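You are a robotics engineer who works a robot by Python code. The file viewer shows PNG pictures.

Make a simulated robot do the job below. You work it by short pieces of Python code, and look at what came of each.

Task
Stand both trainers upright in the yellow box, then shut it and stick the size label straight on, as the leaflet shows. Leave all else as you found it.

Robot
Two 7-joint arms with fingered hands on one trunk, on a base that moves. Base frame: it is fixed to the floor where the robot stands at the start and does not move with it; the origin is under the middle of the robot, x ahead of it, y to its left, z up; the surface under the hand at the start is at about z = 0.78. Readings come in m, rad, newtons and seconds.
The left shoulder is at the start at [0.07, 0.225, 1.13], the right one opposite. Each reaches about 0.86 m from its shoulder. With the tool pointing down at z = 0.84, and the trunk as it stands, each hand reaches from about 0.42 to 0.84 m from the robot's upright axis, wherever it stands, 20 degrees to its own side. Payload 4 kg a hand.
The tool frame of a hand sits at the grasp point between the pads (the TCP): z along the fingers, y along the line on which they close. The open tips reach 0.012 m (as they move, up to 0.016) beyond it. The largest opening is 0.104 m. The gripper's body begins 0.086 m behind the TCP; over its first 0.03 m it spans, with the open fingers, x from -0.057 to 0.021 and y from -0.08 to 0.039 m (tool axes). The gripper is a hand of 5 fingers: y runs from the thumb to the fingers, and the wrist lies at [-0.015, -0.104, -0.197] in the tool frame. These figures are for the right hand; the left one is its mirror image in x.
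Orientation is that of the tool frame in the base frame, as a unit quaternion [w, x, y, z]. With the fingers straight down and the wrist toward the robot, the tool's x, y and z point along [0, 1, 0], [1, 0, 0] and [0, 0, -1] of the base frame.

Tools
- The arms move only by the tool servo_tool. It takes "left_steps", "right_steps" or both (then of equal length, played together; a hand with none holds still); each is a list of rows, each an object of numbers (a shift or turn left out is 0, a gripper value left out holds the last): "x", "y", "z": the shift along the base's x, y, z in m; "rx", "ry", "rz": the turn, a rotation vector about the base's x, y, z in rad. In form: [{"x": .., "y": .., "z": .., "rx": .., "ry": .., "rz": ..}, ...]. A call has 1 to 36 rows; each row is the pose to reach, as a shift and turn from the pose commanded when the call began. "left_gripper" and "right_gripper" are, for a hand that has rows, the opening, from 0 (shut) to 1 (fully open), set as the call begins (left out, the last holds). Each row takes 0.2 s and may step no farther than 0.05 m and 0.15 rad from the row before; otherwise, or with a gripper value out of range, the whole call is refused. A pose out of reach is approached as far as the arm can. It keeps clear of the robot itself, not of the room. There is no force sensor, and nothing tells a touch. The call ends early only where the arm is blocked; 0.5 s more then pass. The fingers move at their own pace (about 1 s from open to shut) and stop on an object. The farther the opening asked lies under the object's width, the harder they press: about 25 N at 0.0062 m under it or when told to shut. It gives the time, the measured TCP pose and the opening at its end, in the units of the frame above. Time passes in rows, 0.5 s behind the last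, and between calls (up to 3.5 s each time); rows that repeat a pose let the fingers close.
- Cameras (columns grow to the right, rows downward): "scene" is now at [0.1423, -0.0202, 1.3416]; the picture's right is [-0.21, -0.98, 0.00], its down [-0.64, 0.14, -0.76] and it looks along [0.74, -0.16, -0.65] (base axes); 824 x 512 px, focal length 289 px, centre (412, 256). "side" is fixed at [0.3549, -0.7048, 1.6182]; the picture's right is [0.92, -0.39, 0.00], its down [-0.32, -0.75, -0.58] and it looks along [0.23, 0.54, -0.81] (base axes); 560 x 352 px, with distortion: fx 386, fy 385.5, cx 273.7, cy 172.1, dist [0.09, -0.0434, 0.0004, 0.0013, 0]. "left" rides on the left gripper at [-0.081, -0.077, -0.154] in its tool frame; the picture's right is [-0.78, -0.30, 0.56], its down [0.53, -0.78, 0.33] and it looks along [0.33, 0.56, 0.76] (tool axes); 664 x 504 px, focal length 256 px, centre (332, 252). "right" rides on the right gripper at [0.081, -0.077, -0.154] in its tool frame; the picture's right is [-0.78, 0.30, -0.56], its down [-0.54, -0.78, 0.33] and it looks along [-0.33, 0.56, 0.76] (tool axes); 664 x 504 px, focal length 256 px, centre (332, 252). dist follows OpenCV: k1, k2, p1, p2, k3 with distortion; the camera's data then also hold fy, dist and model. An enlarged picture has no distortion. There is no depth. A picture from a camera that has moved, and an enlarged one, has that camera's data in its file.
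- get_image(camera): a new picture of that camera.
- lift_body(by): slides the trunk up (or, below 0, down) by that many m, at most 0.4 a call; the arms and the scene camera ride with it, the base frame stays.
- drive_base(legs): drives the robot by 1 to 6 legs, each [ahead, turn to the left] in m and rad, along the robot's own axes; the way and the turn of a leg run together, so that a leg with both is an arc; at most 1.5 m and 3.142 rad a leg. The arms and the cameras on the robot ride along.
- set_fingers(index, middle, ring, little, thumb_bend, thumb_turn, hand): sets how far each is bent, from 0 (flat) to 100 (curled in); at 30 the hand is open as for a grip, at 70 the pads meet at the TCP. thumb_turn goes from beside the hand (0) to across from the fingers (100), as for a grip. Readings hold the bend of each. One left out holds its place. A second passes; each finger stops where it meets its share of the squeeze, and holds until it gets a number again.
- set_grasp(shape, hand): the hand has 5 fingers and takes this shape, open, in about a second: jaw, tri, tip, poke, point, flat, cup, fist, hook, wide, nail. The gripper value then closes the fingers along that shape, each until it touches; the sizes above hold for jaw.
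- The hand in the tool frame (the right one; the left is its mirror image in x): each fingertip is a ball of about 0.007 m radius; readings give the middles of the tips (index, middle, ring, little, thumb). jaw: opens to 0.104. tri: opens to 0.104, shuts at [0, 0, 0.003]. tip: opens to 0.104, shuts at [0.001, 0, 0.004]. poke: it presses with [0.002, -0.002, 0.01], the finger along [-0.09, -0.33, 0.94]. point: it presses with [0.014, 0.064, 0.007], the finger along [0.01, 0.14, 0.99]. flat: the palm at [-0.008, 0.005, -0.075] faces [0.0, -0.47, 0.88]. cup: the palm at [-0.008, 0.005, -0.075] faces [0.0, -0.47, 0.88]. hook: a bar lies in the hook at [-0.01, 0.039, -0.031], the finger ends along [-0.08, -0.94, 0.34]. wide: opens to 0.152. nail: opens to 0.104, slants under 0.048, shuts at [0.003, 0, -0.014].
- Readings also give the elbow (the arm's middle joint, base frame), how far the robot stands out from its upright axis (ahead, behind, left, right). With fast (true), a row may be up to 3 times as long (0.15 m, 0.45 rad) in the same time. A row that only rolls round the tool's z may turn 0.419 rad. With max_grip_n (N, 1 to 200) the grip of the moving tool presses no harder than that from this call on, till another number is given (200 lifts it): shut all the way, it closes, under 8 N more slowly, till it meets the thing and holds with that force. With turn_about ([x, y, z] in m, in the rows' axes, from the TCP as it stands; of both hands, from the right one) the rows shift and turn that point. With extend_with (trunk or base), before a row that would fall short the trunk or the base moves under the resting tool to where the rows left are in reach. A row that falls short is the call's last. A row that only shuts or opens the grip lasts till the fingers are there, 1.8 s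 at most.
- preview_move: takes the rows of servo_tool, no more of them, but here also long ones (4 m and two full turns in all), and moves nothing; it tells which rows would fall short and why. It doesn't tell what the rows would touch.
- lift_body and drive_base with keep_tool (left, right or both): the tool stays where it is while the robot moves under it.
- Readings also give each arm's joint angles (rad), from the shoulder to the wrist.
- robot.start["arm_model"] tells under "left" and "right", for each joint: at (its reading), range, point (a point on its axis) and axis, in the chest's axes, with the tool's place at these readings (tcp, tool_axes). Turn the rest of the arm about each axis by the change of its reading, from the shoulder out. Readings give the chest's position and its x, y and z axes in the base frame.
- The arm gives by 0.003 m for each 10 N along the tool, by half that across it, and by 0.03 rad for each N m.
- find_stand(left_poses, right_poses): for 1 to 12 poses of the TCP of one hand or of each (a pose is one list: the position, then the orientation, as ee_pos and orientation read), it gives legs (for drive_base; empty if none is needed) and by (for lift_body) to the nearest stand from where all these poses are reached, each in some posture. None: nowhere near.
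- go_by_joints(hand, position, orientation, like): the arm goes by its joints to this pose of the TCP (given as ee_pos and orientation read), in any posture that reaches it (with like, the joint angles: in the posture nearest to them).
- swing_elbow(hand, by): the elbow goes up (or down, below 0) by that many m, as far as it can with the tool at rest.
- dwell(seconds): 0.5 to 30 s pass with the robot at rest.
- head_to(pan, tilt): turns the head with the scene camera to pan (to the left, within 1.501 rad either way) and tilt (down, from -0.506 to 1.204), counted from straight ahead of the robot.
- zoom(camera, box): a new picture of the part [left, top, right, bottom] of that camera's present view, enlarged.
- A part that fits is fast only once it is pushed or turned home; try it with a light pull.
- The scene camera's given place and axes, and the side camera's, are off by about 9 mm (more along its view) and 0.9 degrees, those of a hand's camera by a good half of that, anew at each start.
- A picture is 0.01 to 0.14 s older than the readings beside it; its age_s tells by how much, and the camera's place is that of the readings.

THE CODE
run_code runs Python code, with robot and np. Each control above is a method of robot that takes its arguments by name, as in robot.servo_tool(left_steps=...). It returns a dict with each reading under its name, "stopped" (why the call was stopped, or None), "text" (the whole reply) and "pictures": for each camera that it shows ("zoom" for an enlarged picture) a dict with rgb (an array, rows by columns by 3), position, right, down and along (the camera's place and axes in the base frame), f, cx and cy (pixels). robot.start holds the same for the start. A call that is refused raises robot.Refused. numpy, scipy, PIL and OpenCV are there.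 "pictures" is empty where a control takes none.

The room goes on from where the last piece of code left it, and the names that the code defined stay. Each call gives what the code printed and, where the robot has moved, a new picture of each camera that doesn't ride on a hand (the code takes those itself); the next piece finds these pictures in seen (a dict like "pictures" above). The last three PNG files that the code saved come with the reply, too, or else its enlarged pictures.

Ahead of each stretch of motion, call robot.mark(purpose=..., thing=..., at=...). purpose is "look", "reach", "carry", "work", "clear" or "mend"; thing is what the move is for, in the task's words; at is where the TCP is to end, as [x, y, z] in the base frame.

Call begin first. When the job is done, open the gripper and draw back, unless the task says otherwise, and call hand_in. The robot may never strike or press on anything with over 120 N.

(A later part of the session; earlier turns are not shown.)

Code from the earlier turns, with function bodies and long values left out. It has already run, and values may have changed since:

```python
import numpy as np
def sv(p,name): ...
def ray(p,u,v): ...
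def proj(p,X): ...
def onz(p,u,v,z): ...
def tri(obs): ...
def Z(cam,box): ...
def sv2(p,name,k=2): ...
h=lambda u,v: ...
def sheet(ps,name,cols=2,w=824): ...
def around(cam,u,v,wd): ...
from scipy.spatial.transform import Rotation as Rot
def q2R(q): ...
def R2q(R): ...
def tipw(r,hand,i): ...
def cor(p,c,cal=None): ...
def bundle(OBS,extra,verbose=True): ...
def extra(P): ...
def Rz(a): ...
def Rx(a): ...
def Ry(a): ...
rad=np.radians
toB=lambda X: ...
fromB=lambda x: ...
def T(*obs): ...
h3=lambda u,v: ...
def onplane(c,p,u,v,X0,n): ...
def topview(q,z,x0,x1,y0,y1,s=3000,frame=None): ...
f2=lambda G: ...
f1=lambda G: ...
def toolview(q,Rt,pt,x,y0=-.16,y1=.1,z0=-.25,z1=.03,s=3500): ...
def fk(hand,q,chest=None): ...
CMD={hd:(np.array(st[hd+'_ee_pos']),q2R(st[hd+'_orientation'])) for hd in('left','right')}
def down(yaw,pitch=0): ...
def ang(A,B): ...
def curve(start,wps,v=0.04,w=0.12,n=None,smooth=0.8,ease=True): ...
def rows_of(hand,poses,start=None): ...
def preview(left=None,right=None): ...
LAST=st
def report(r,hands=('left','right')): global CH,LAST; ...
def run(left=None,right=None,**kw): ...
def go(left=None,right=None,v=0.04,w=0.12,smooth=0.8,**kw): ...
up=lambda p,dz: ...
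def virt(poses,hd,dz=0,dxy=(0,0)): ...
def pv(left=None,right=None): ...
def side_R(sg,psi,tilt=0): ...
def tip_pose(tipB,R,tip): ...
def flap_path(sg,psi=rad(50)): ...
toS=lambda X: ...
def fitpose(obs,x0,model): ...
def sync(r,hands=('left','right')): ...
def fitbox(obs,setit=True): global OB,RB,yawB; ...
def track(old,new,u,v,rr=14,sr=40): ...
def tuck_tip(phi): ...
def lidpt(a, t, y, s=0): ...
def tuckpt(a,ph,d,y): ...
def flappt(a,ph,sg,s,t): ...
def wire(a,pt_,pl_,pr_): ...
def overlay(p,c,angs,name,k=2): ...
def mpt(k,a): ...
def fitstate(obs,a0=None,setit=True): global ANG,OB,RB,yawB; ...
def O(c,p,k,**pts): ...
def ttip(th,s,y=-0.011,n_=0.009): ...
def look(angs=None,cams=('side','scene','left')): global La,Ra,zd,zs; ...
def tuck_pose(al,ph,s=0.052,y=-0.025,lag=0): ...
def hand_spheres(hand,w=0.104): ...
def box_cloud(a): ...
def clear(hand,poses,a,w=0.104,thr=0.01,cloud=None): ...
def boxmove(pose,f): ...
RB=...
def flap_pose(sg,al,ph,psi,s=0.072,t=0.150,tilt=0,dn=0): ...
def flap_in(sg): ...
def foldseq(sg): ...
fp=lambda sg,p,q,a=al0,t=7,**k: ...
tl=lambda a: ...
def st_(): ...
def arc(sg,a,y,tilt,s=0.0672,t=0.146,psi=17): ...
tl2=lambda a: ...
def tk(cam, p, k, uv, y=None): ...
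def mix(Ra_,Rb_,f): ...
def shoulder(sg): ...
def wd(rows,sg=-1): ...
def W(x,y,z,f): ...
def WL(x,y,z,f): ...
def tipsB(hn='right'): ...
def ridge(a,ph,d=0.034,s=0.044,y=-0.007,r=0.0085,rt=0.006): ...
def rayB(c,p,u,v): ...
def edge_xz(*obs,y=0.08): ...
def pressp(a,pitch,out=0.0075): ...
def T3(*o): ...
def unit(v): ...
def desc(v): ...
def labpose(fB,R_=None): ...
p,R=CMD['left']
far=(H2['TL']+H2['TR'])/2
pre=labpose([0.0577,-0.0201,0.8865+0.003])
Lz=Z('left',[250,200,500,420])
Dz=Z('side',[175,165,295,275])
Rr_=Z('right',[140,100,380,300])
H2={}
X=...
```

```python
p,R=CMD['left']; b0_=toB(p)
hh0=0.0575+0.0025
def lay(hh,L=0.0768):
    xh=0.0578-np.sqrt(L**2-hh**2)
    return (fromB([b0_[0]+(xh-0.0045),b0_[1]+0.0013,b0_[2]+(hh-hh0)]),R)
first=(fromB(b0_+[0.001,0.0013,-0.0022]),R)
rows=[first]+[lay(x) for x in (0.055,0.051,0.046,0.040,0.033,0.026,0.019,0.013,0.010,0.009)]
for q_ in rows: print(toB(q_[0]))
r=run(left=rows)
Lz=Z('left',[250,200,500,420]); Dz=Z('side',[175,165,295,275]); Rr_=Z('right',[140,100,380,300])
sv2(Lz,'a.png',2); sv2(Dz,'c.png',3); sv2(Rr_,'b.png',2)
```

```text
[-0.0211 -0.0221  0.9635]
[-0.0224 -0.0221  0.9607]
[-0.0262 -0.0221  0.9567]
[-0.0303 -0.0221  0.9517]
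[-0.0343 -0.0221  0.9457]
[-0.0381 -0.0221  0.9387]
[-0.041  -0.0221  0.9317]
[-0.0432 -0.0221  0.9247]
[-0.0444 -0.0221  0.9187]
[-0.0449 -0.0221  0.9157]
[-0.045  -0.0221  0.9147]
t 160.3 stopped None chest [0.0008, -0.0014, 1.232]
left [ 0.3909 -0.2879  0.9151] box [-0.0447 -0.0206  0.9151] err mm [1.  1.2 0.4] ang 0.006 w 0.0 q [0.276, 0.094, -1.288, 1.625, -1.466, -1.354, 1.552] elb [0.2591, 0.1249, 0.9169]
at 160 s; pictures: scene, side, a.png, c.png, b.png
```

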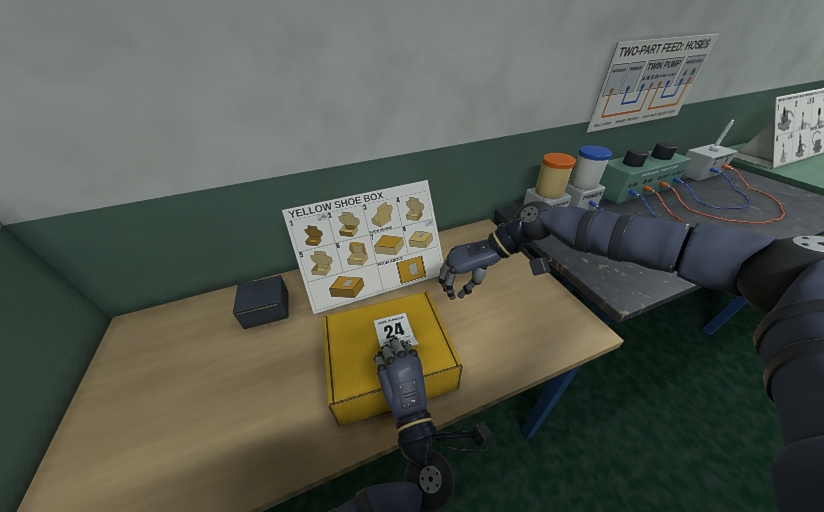

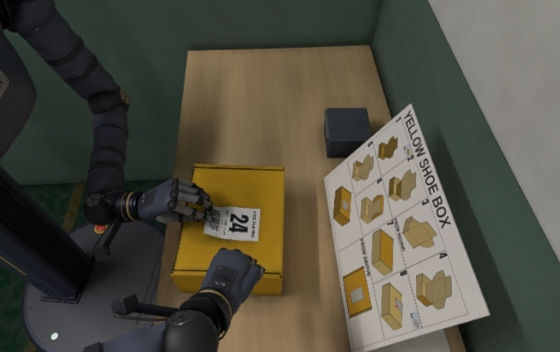

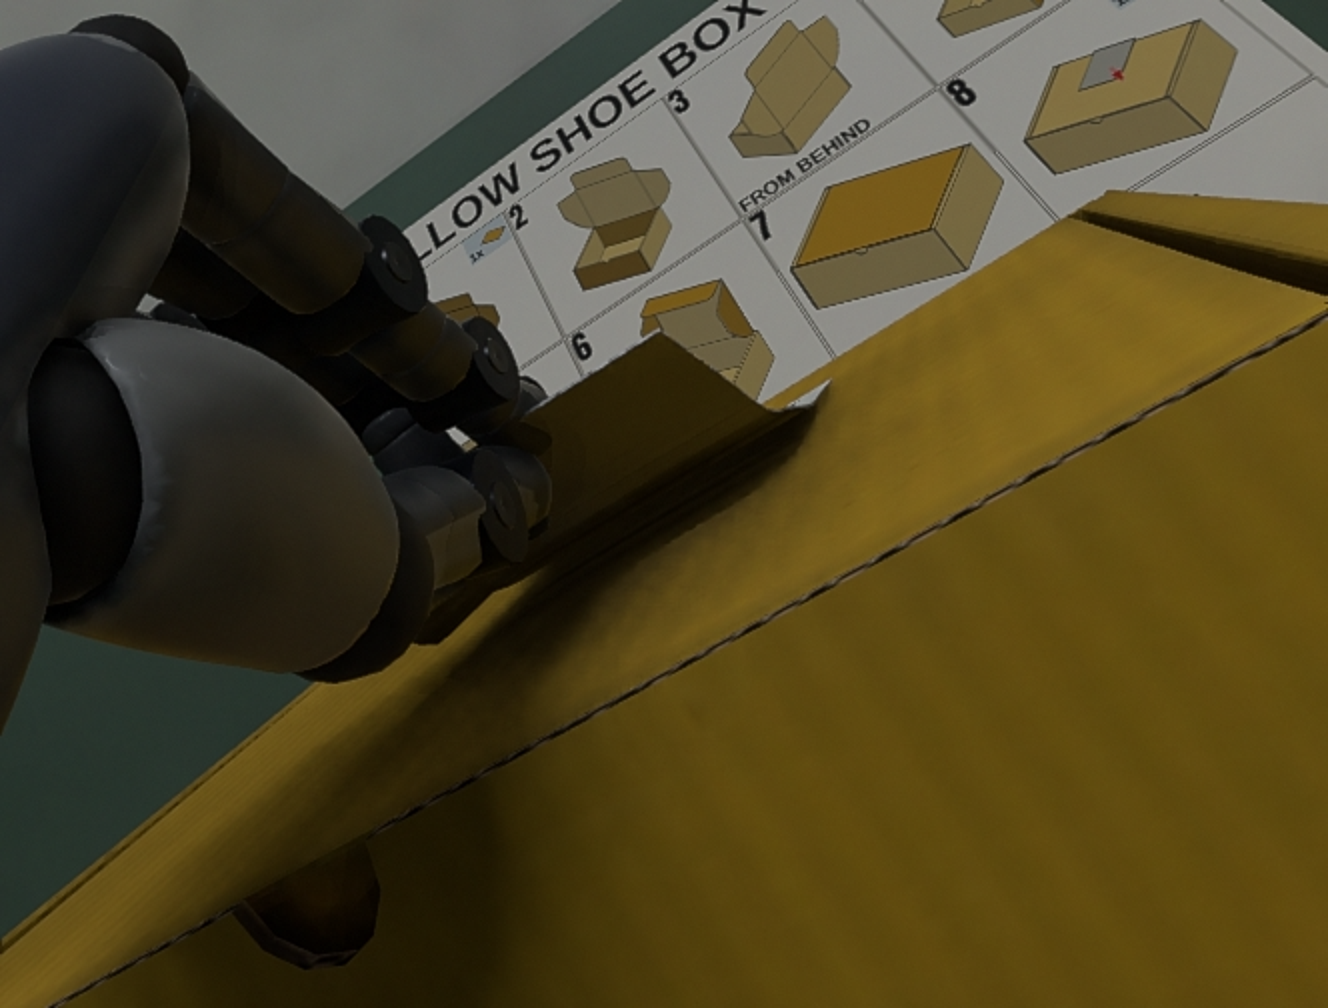

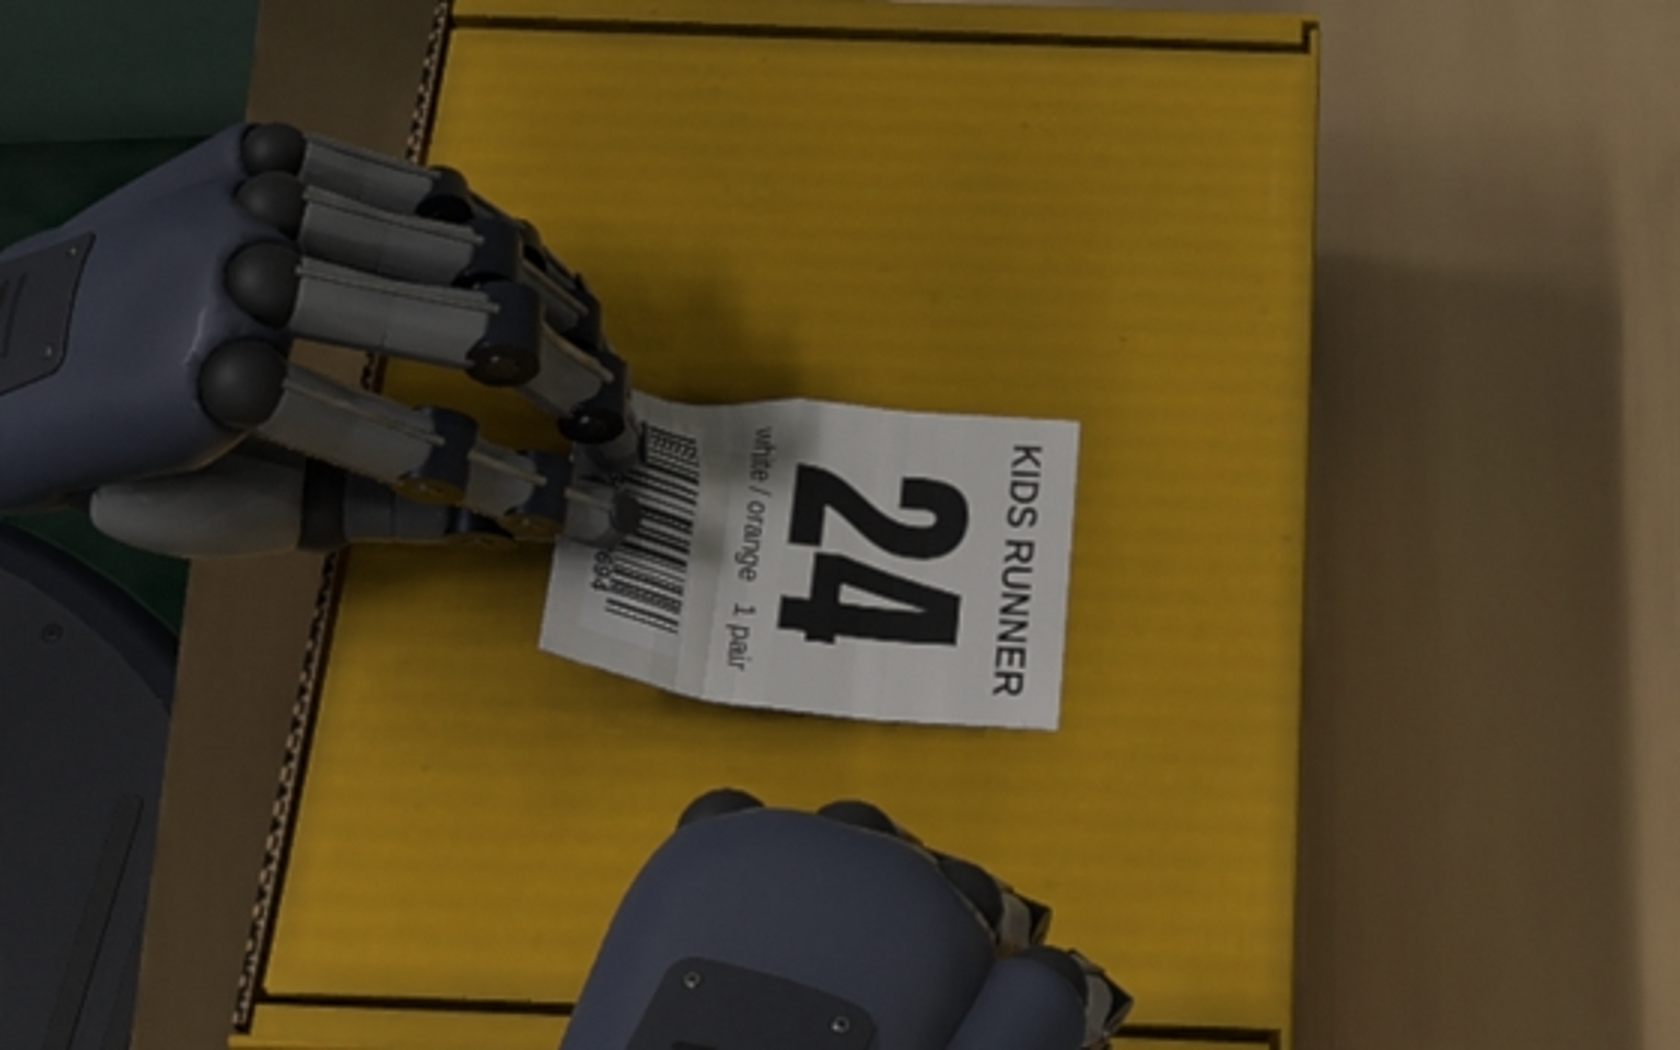

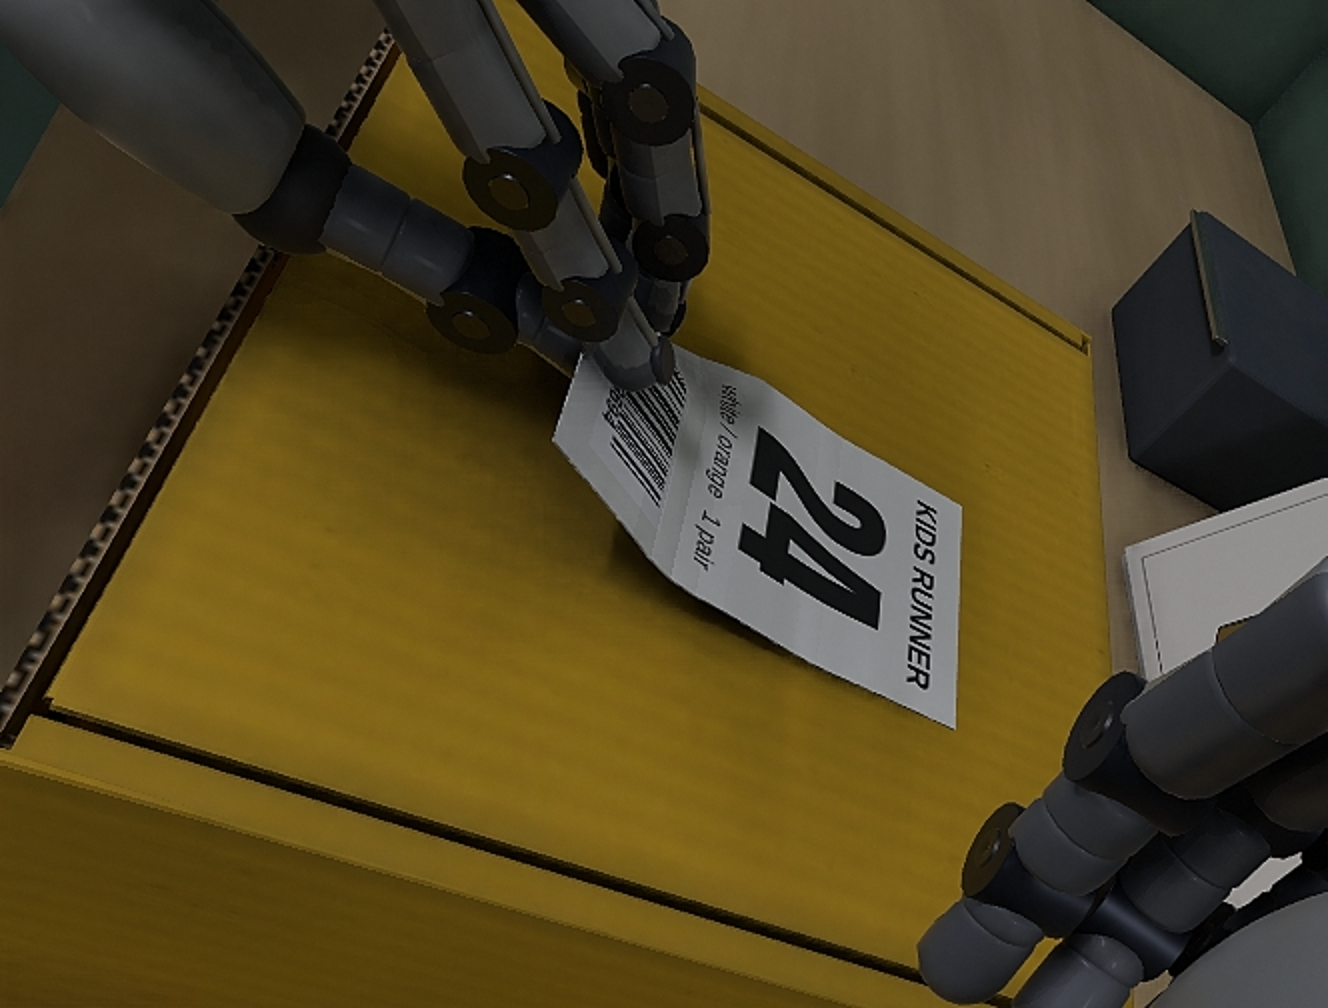

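```python
for nm,d_,r_ in (('TL',(1079,422),(963,506)),('TR',(1058,730),(955,729))):
    print(nm,toB(onz(cor(Dz,'side'),*h3(*d_),0.887)),toB(onz(cor(Rr_,'right'),*h(*r_),0.887)),toB(T3(('side',Dz,3,d_),('right',Rr_,2,r_))[0]))
RP_=RB@down(rad(90),rad(1.2))
def pp(x,z,y=-0.020): return (fromB([x,y,z]),RP_)
zc=0.8868+0.0107   # TCP height at first touch
wr=[(fromB([0.034,-0.08,0.94]),RB@down(rad(85),rad(4))),pp(0.037,0.915),pp(0.037,zc-0.003)]
print(pv(None,wr+[pp(0,zc),pp(-0.04,zc)])['text'][:200])
robot.mark(purpose='reach',thing='size label',at=[float(v) for v in wr[-1][0]])
r=robot.set_fingers(index=72,middle=56,ring=52,little=52,thumb_bend=56,hand='right')
print(r['right_fingertips'],r['right_bend'],r['left_gripper_width'])
```

```text
TL [0.0572 0.018  0.887 ] [0.0574 0.0195 0.887 ] [0.057  0.0179 0.8878]
TR [ 0.0575 -0.0581  0.887 ] [ 0.0571 -0.0569  0.887 ] [ 0.0572 -0.0576  0.887 ]
    every row is in reach
every row is in reach
right fingertips at the last pose, as now bent (base frame): [[0.393, -0.279, 0.894], [0.409, -0.286, 0.894], [0.424, -0.292, 0.897], [0.439, -0.298, 0.91], [0.39, -0.3, 0.895]]
[[0.0056, 0.0022, 0.0022], [-0.0109, 0.025, 0.004], [-0.0267, 0.0299, 0.0007], [-0.0418, 0.033, -0.0117], [-0.0023, -0.0258, 0.003]] [72.0, 56.0, 52.0, 52.0, 58.0, 100.0] 0.0
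at 161 s; pictures: scene, side
```

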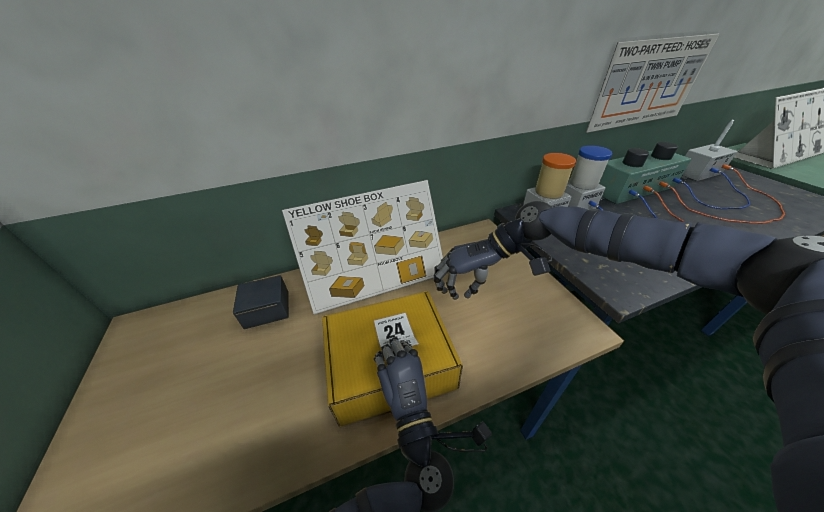

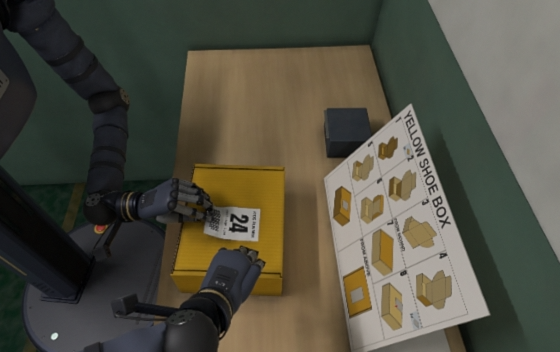

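```python
nT=unit(np.array([0.06,-0.008,1.0]))
R0_=RB@down(rad(90),0); nW=R0_@nT; axw=np.cross(nW,[0,0,-1]); RP_=Rot.from_rotvec(axw/np.linalg.norm(axw)*np.arcsin(np.linalg.norm(axw))).as_matrix()@R0_
print(RP_@nT)
zc=0.8868+0.0102
wr=[(fromB([0.034,-0.08,0.94]),RB@down(rad(85),rad(4))),pp(0.037,0.915),pp(0.037,zc+0.004)]
robot.mark(purpose='work',thing='size label',at=[float(v) for v in pp(0.037,zc-0.003)[0]])
rows=curve(CMD['right'],wr,v=0.025,w=0.1)+[pp(0.037,zc),pp(0.037,zc-0.002),pp(0.037,zc-0.003)]
r=run(right=rows)
for i in range(5): print(toB(tipw(LAST,'right',i)))
Lz=Z('left',[250,200,500,420]); Rr_=Z('right',[180,140,440,400]); zA=Z('scene',[330,280,470,390])
sv2(Lz,'a.png',2); sv2(Rr_,'b.png',2); sv2(zA,'c.png',2)
```

```text
[ 0. -0. -1.]
t 164.2 stopped None chest [-0.0003, 0.0007, 1.2297]
right [ 0.465  -0.3222  0.8958] box [ 0.037  -0.02    0.8958] err mm [0.  0.  1.8] ang 0.004 w 0.0136 q [1.459, 0.496, -1.826, 1.337, 2.126, -0.813, -1.122] elb [0.1389, -0.5007, 1.1905]
[ 0.0315 -0.0178  0.8933]
[0.048  0.0051 0.8926]
[0.0645 0.0115 0.8971]
[0.0779 0.0131 0.9102]
[ 0.0374 -0.0447  0.8926]
at 164 s; pictures: scene, side, a.png, b.png, c.png
```

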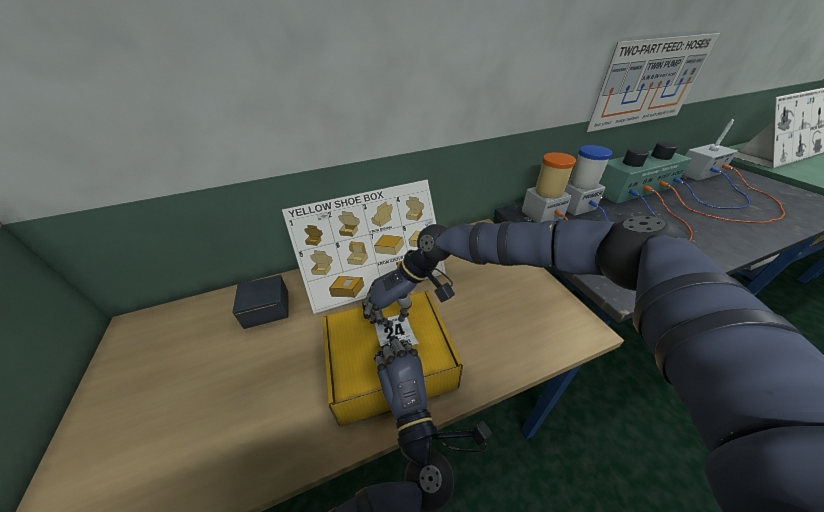

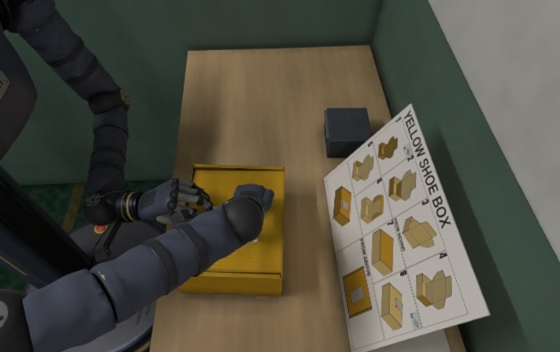

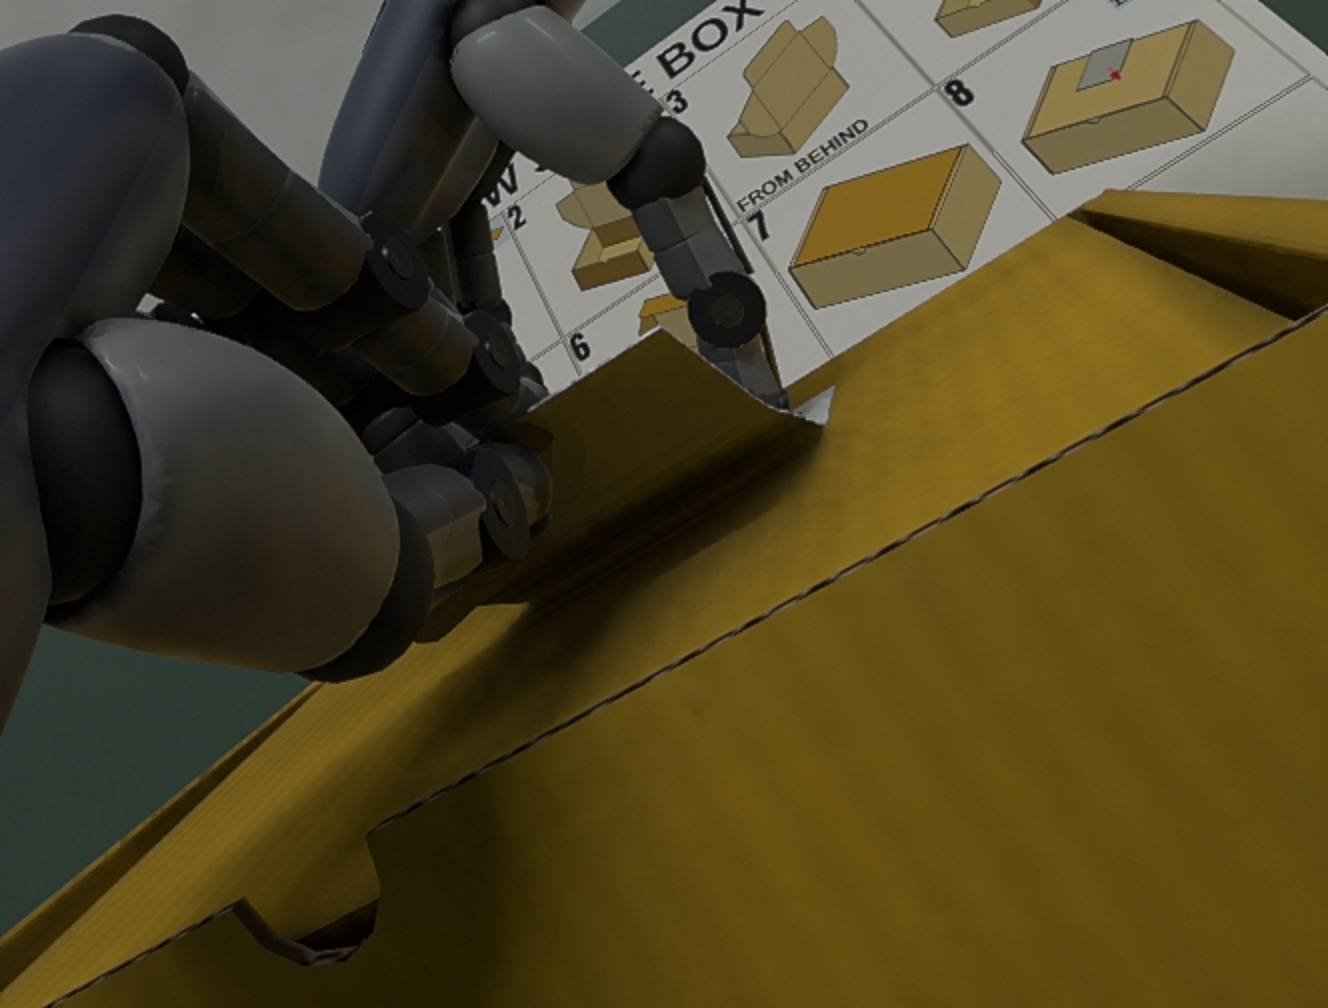

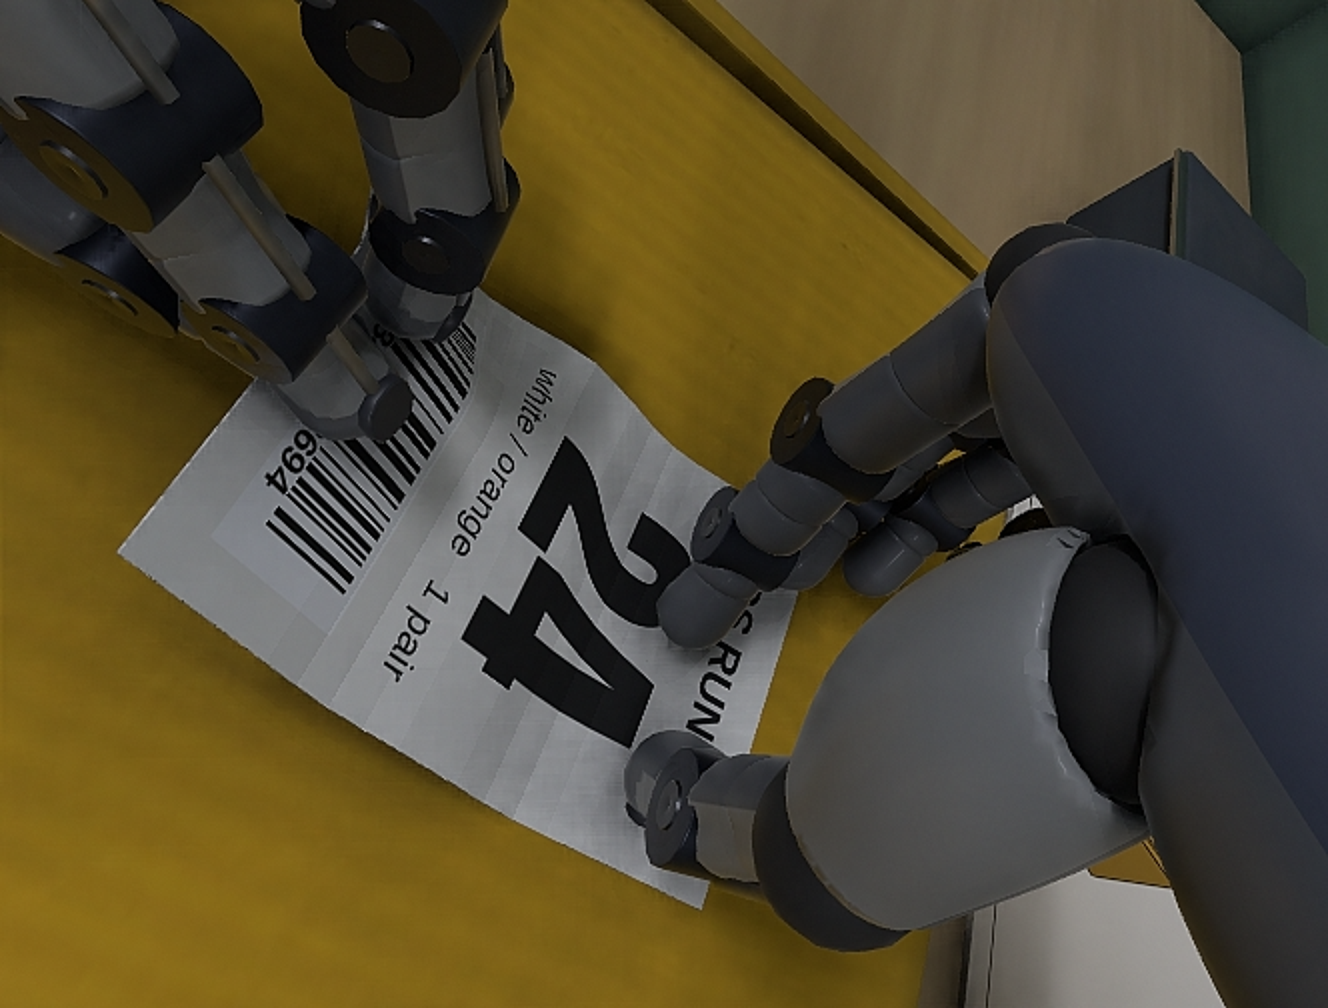

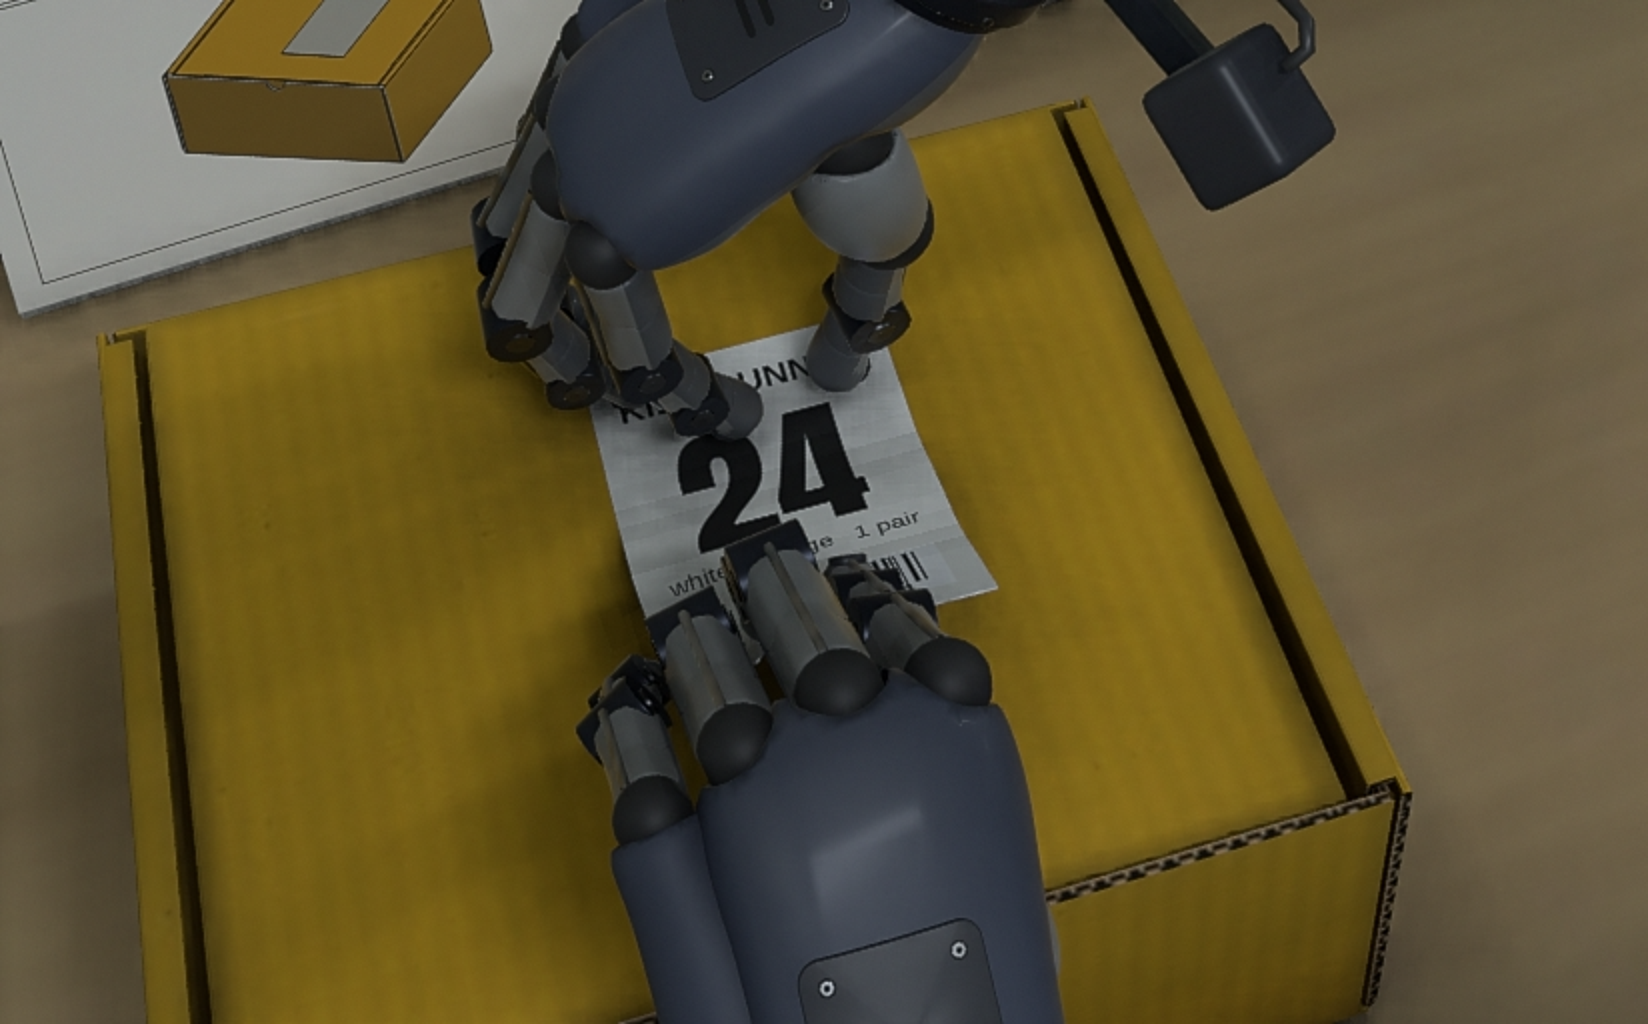

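```python
p,R=CMD['left']; b=toB(p)
end=(fromB([-0.11,0.23,0.99]),RB@down(rad(-15),rad(55)))
robot.mark(purpose='clear',thing='size label',at=[float(v) for v in end[0]])
rows=[(fromB(b+[d,0,dz]),R) for d,dz in ((0,0),(-0.002,0),(-0.009,-0.001),(-0.02,-0.001),(-0.035,0.001))]
r=run(left=rows,left_gripper=0.12)
Rr_=Z('right',[180,140,440,400]); sv2(Rr_,'b.png',2); zA=Z('scene',[330,280,470,390]); sv2(zA,'c.png',2)
Lz=Z('left',[250,200,500,420]); sv2(Lz,'a.png',2)
```

```text
t 166.6 stopped None chest [-0.0007, 0.0005, 1.2297]
left [ 0.3581 -0.275   0.9171] box [-0.0798 -0.0229  0.9171] err mm [-0.2 -0.9  1.4] ang 0.004 w 0.0164 q [0.216, 0.099, -1.326, 1.686, -1.517, -1.396, 1.513] elb [0.2422, 0.1362, 0.9087]
at 167 s; pictures: scene, side, b.png, c.png, a.png
```

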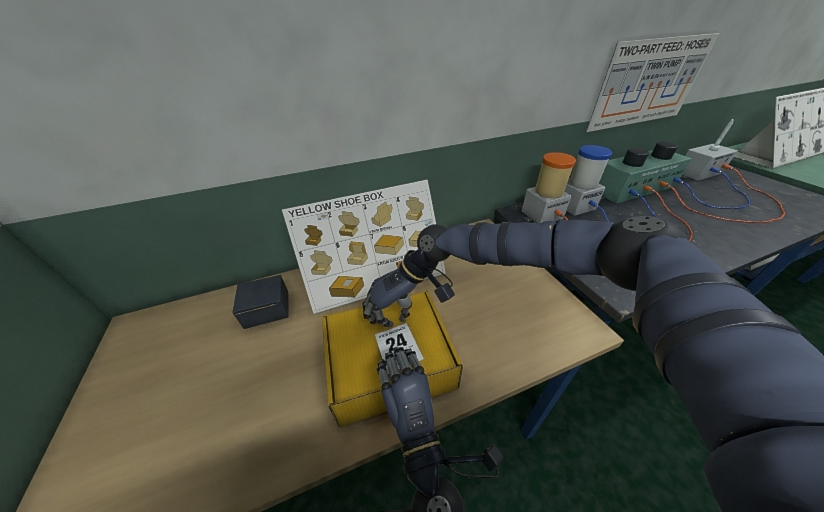

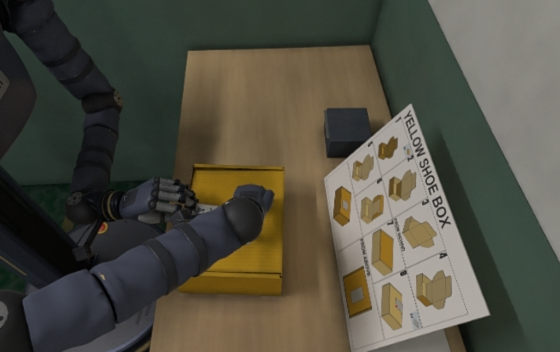

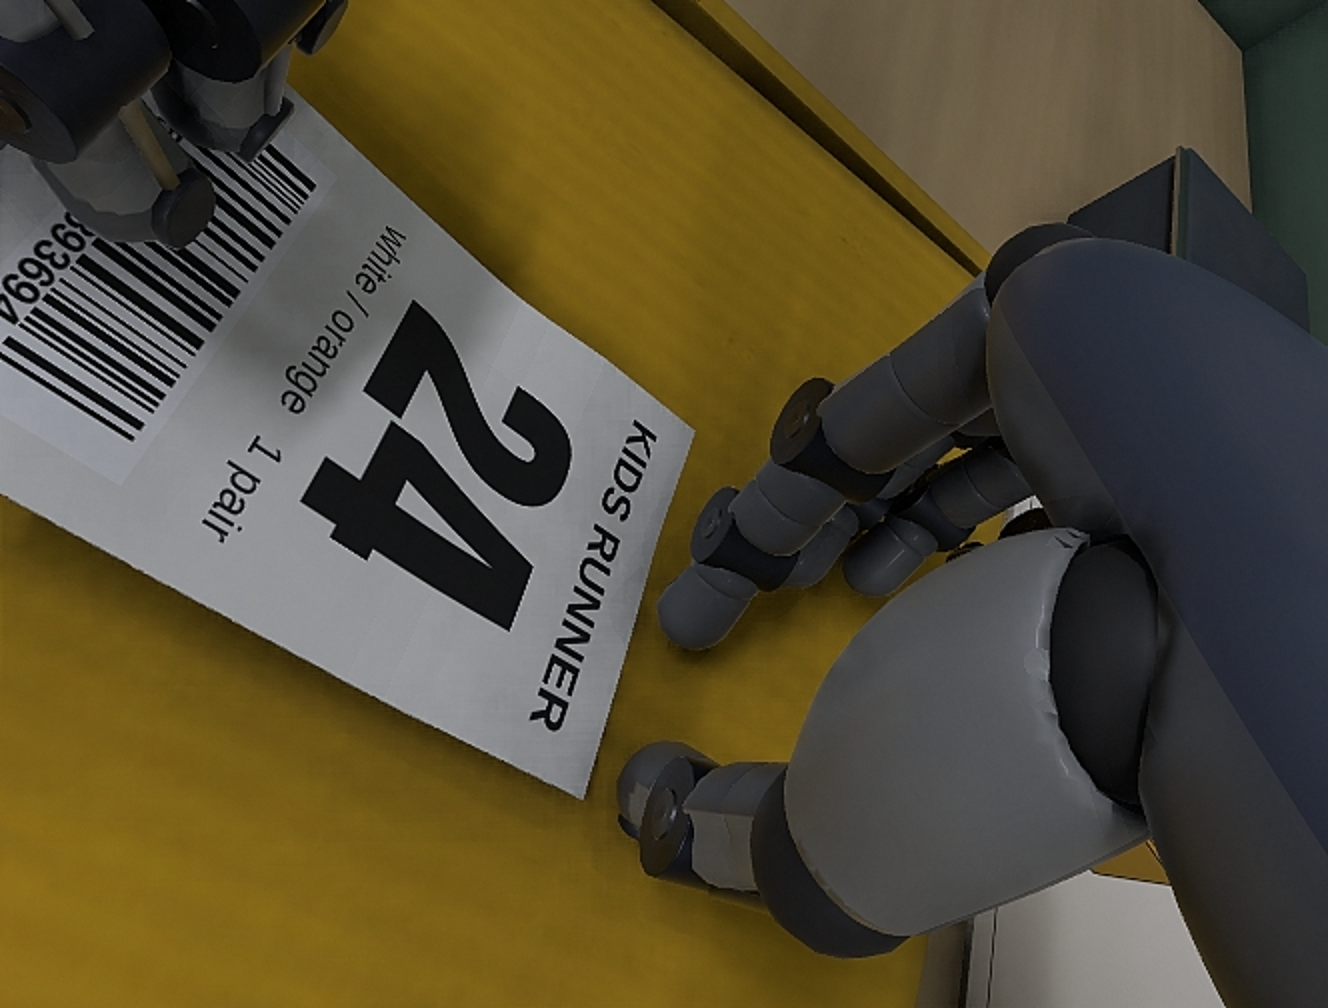

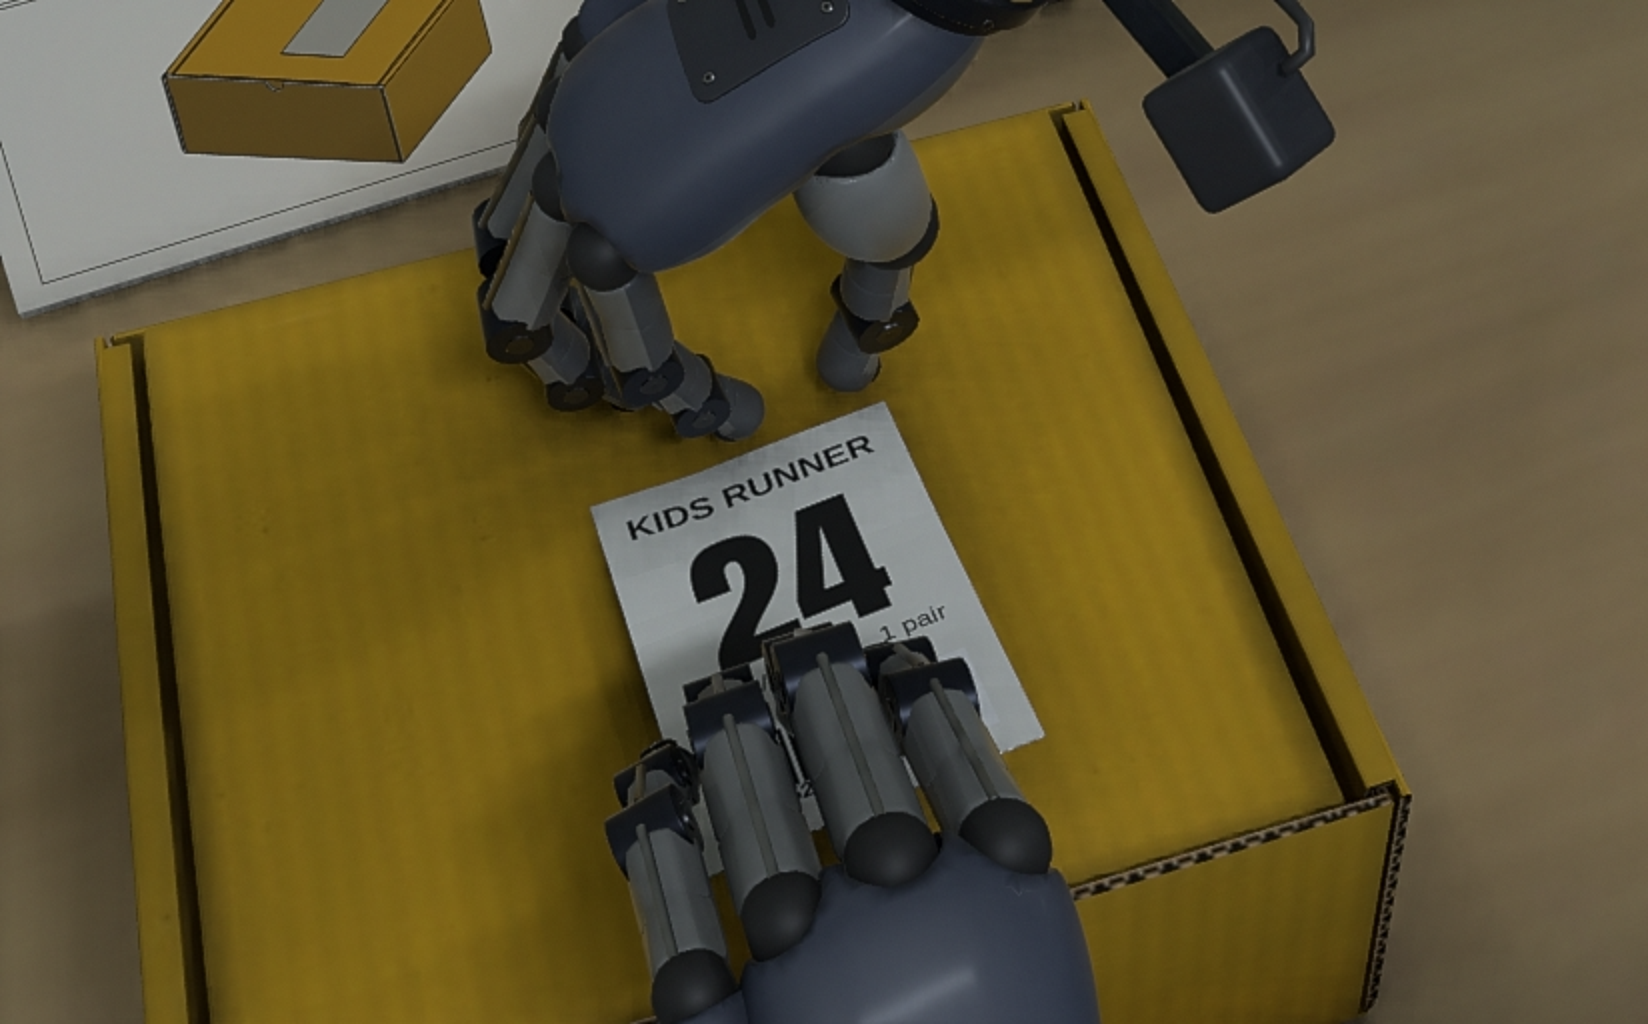

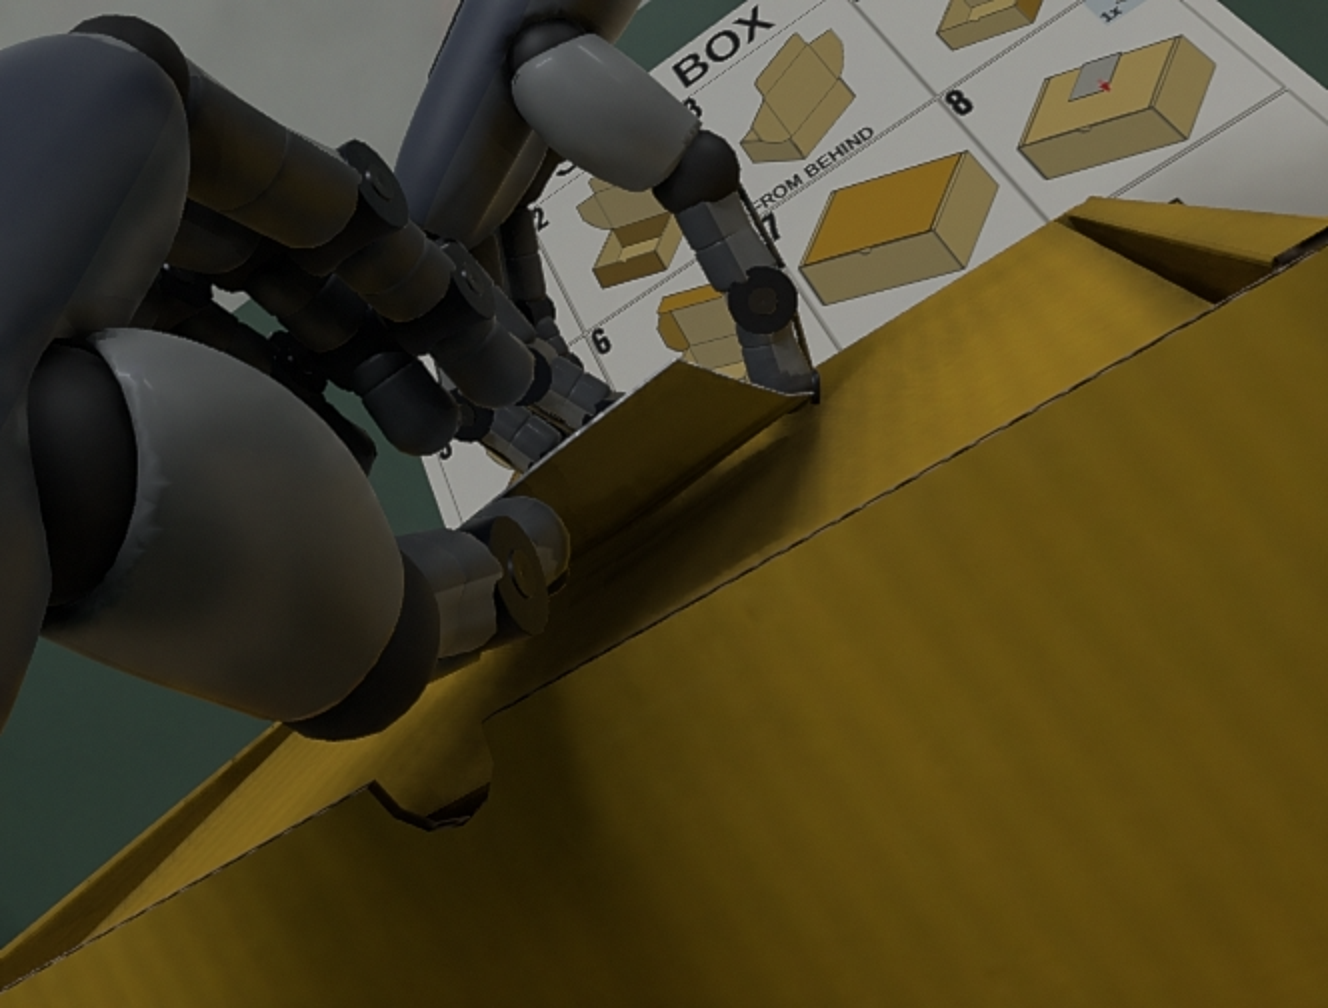

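```python
r=robot.get_image(camera='left'); LAST.update({k:v for k,v in r.items() if k not in('text','pictures')})
for hn in ('left','right'):
    print(hn,toB(np.array(LAST[hn+'_ee_pos'])),toB(CMD[hn][0]),LAST[hn+'_bend'])
    for i in (0,1,2,4): print('  ',i,toB(tipw(LAST,hn,i)))
for nm,s_,r_ in (('TL',(590,508),(695,430)),('TR',(884,402),(584,799))):
    X,res=T3(('scene',zA,2,s_),('right',Rr_,2,r_)); print(nm,toB(X),res)
X,res=T3(('scene',zA,2,(1044,735)),('left',Lz,2,(680,359))); print('BR',toB(X),res)
L2=Z('left',[300,250,420,350]); sv2(L2,'a.png',2)
R2_=robot.get_image(camera='right')['pictures']['right']; sv2(R2_,'b.png',2)
D2=Z('side',[160,150,300,300]); sv2(D2,'c.png',3)
```

```text
left [-0.0798 -0.0229  0.9171] [-0.08   -0.0221  0.9157] [65.0, 65.0, 65.0, 65.0, 62.0, 100.0]
   0 [-0.0707 -0.0293  0.927 ]
   1 [-0.0713 -0.0133  0.9276]
   2 [-0.0736  0.0043  0.9303]
   4 [-0.0851 -0.0218  0.9007]
right [ 0.0359 -0.0211  0.8958] [ 0.037 -0.02   0.894] [72.0, 56.0, 52.0, 52.0, 57.0, 100.0]
   0 [ 0.0304 -0.0189  0.8933]
   1 [0.0469 0.004  0.8926]
   2 [0.0634 0.0104 0.897 ]
   4 [ 0.037  -0.0495  0.891 ]
TL [0.0195 0.0224 0.8857] [0.2 0.2]
TR [ 0.0249 -0.0526  0.8903] [0.5 0.5]
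BR [-0.0844 -0.0584  0.9119] [0.3 0.3]
at 167 s; pictures: a.png, b.png, c.png
```

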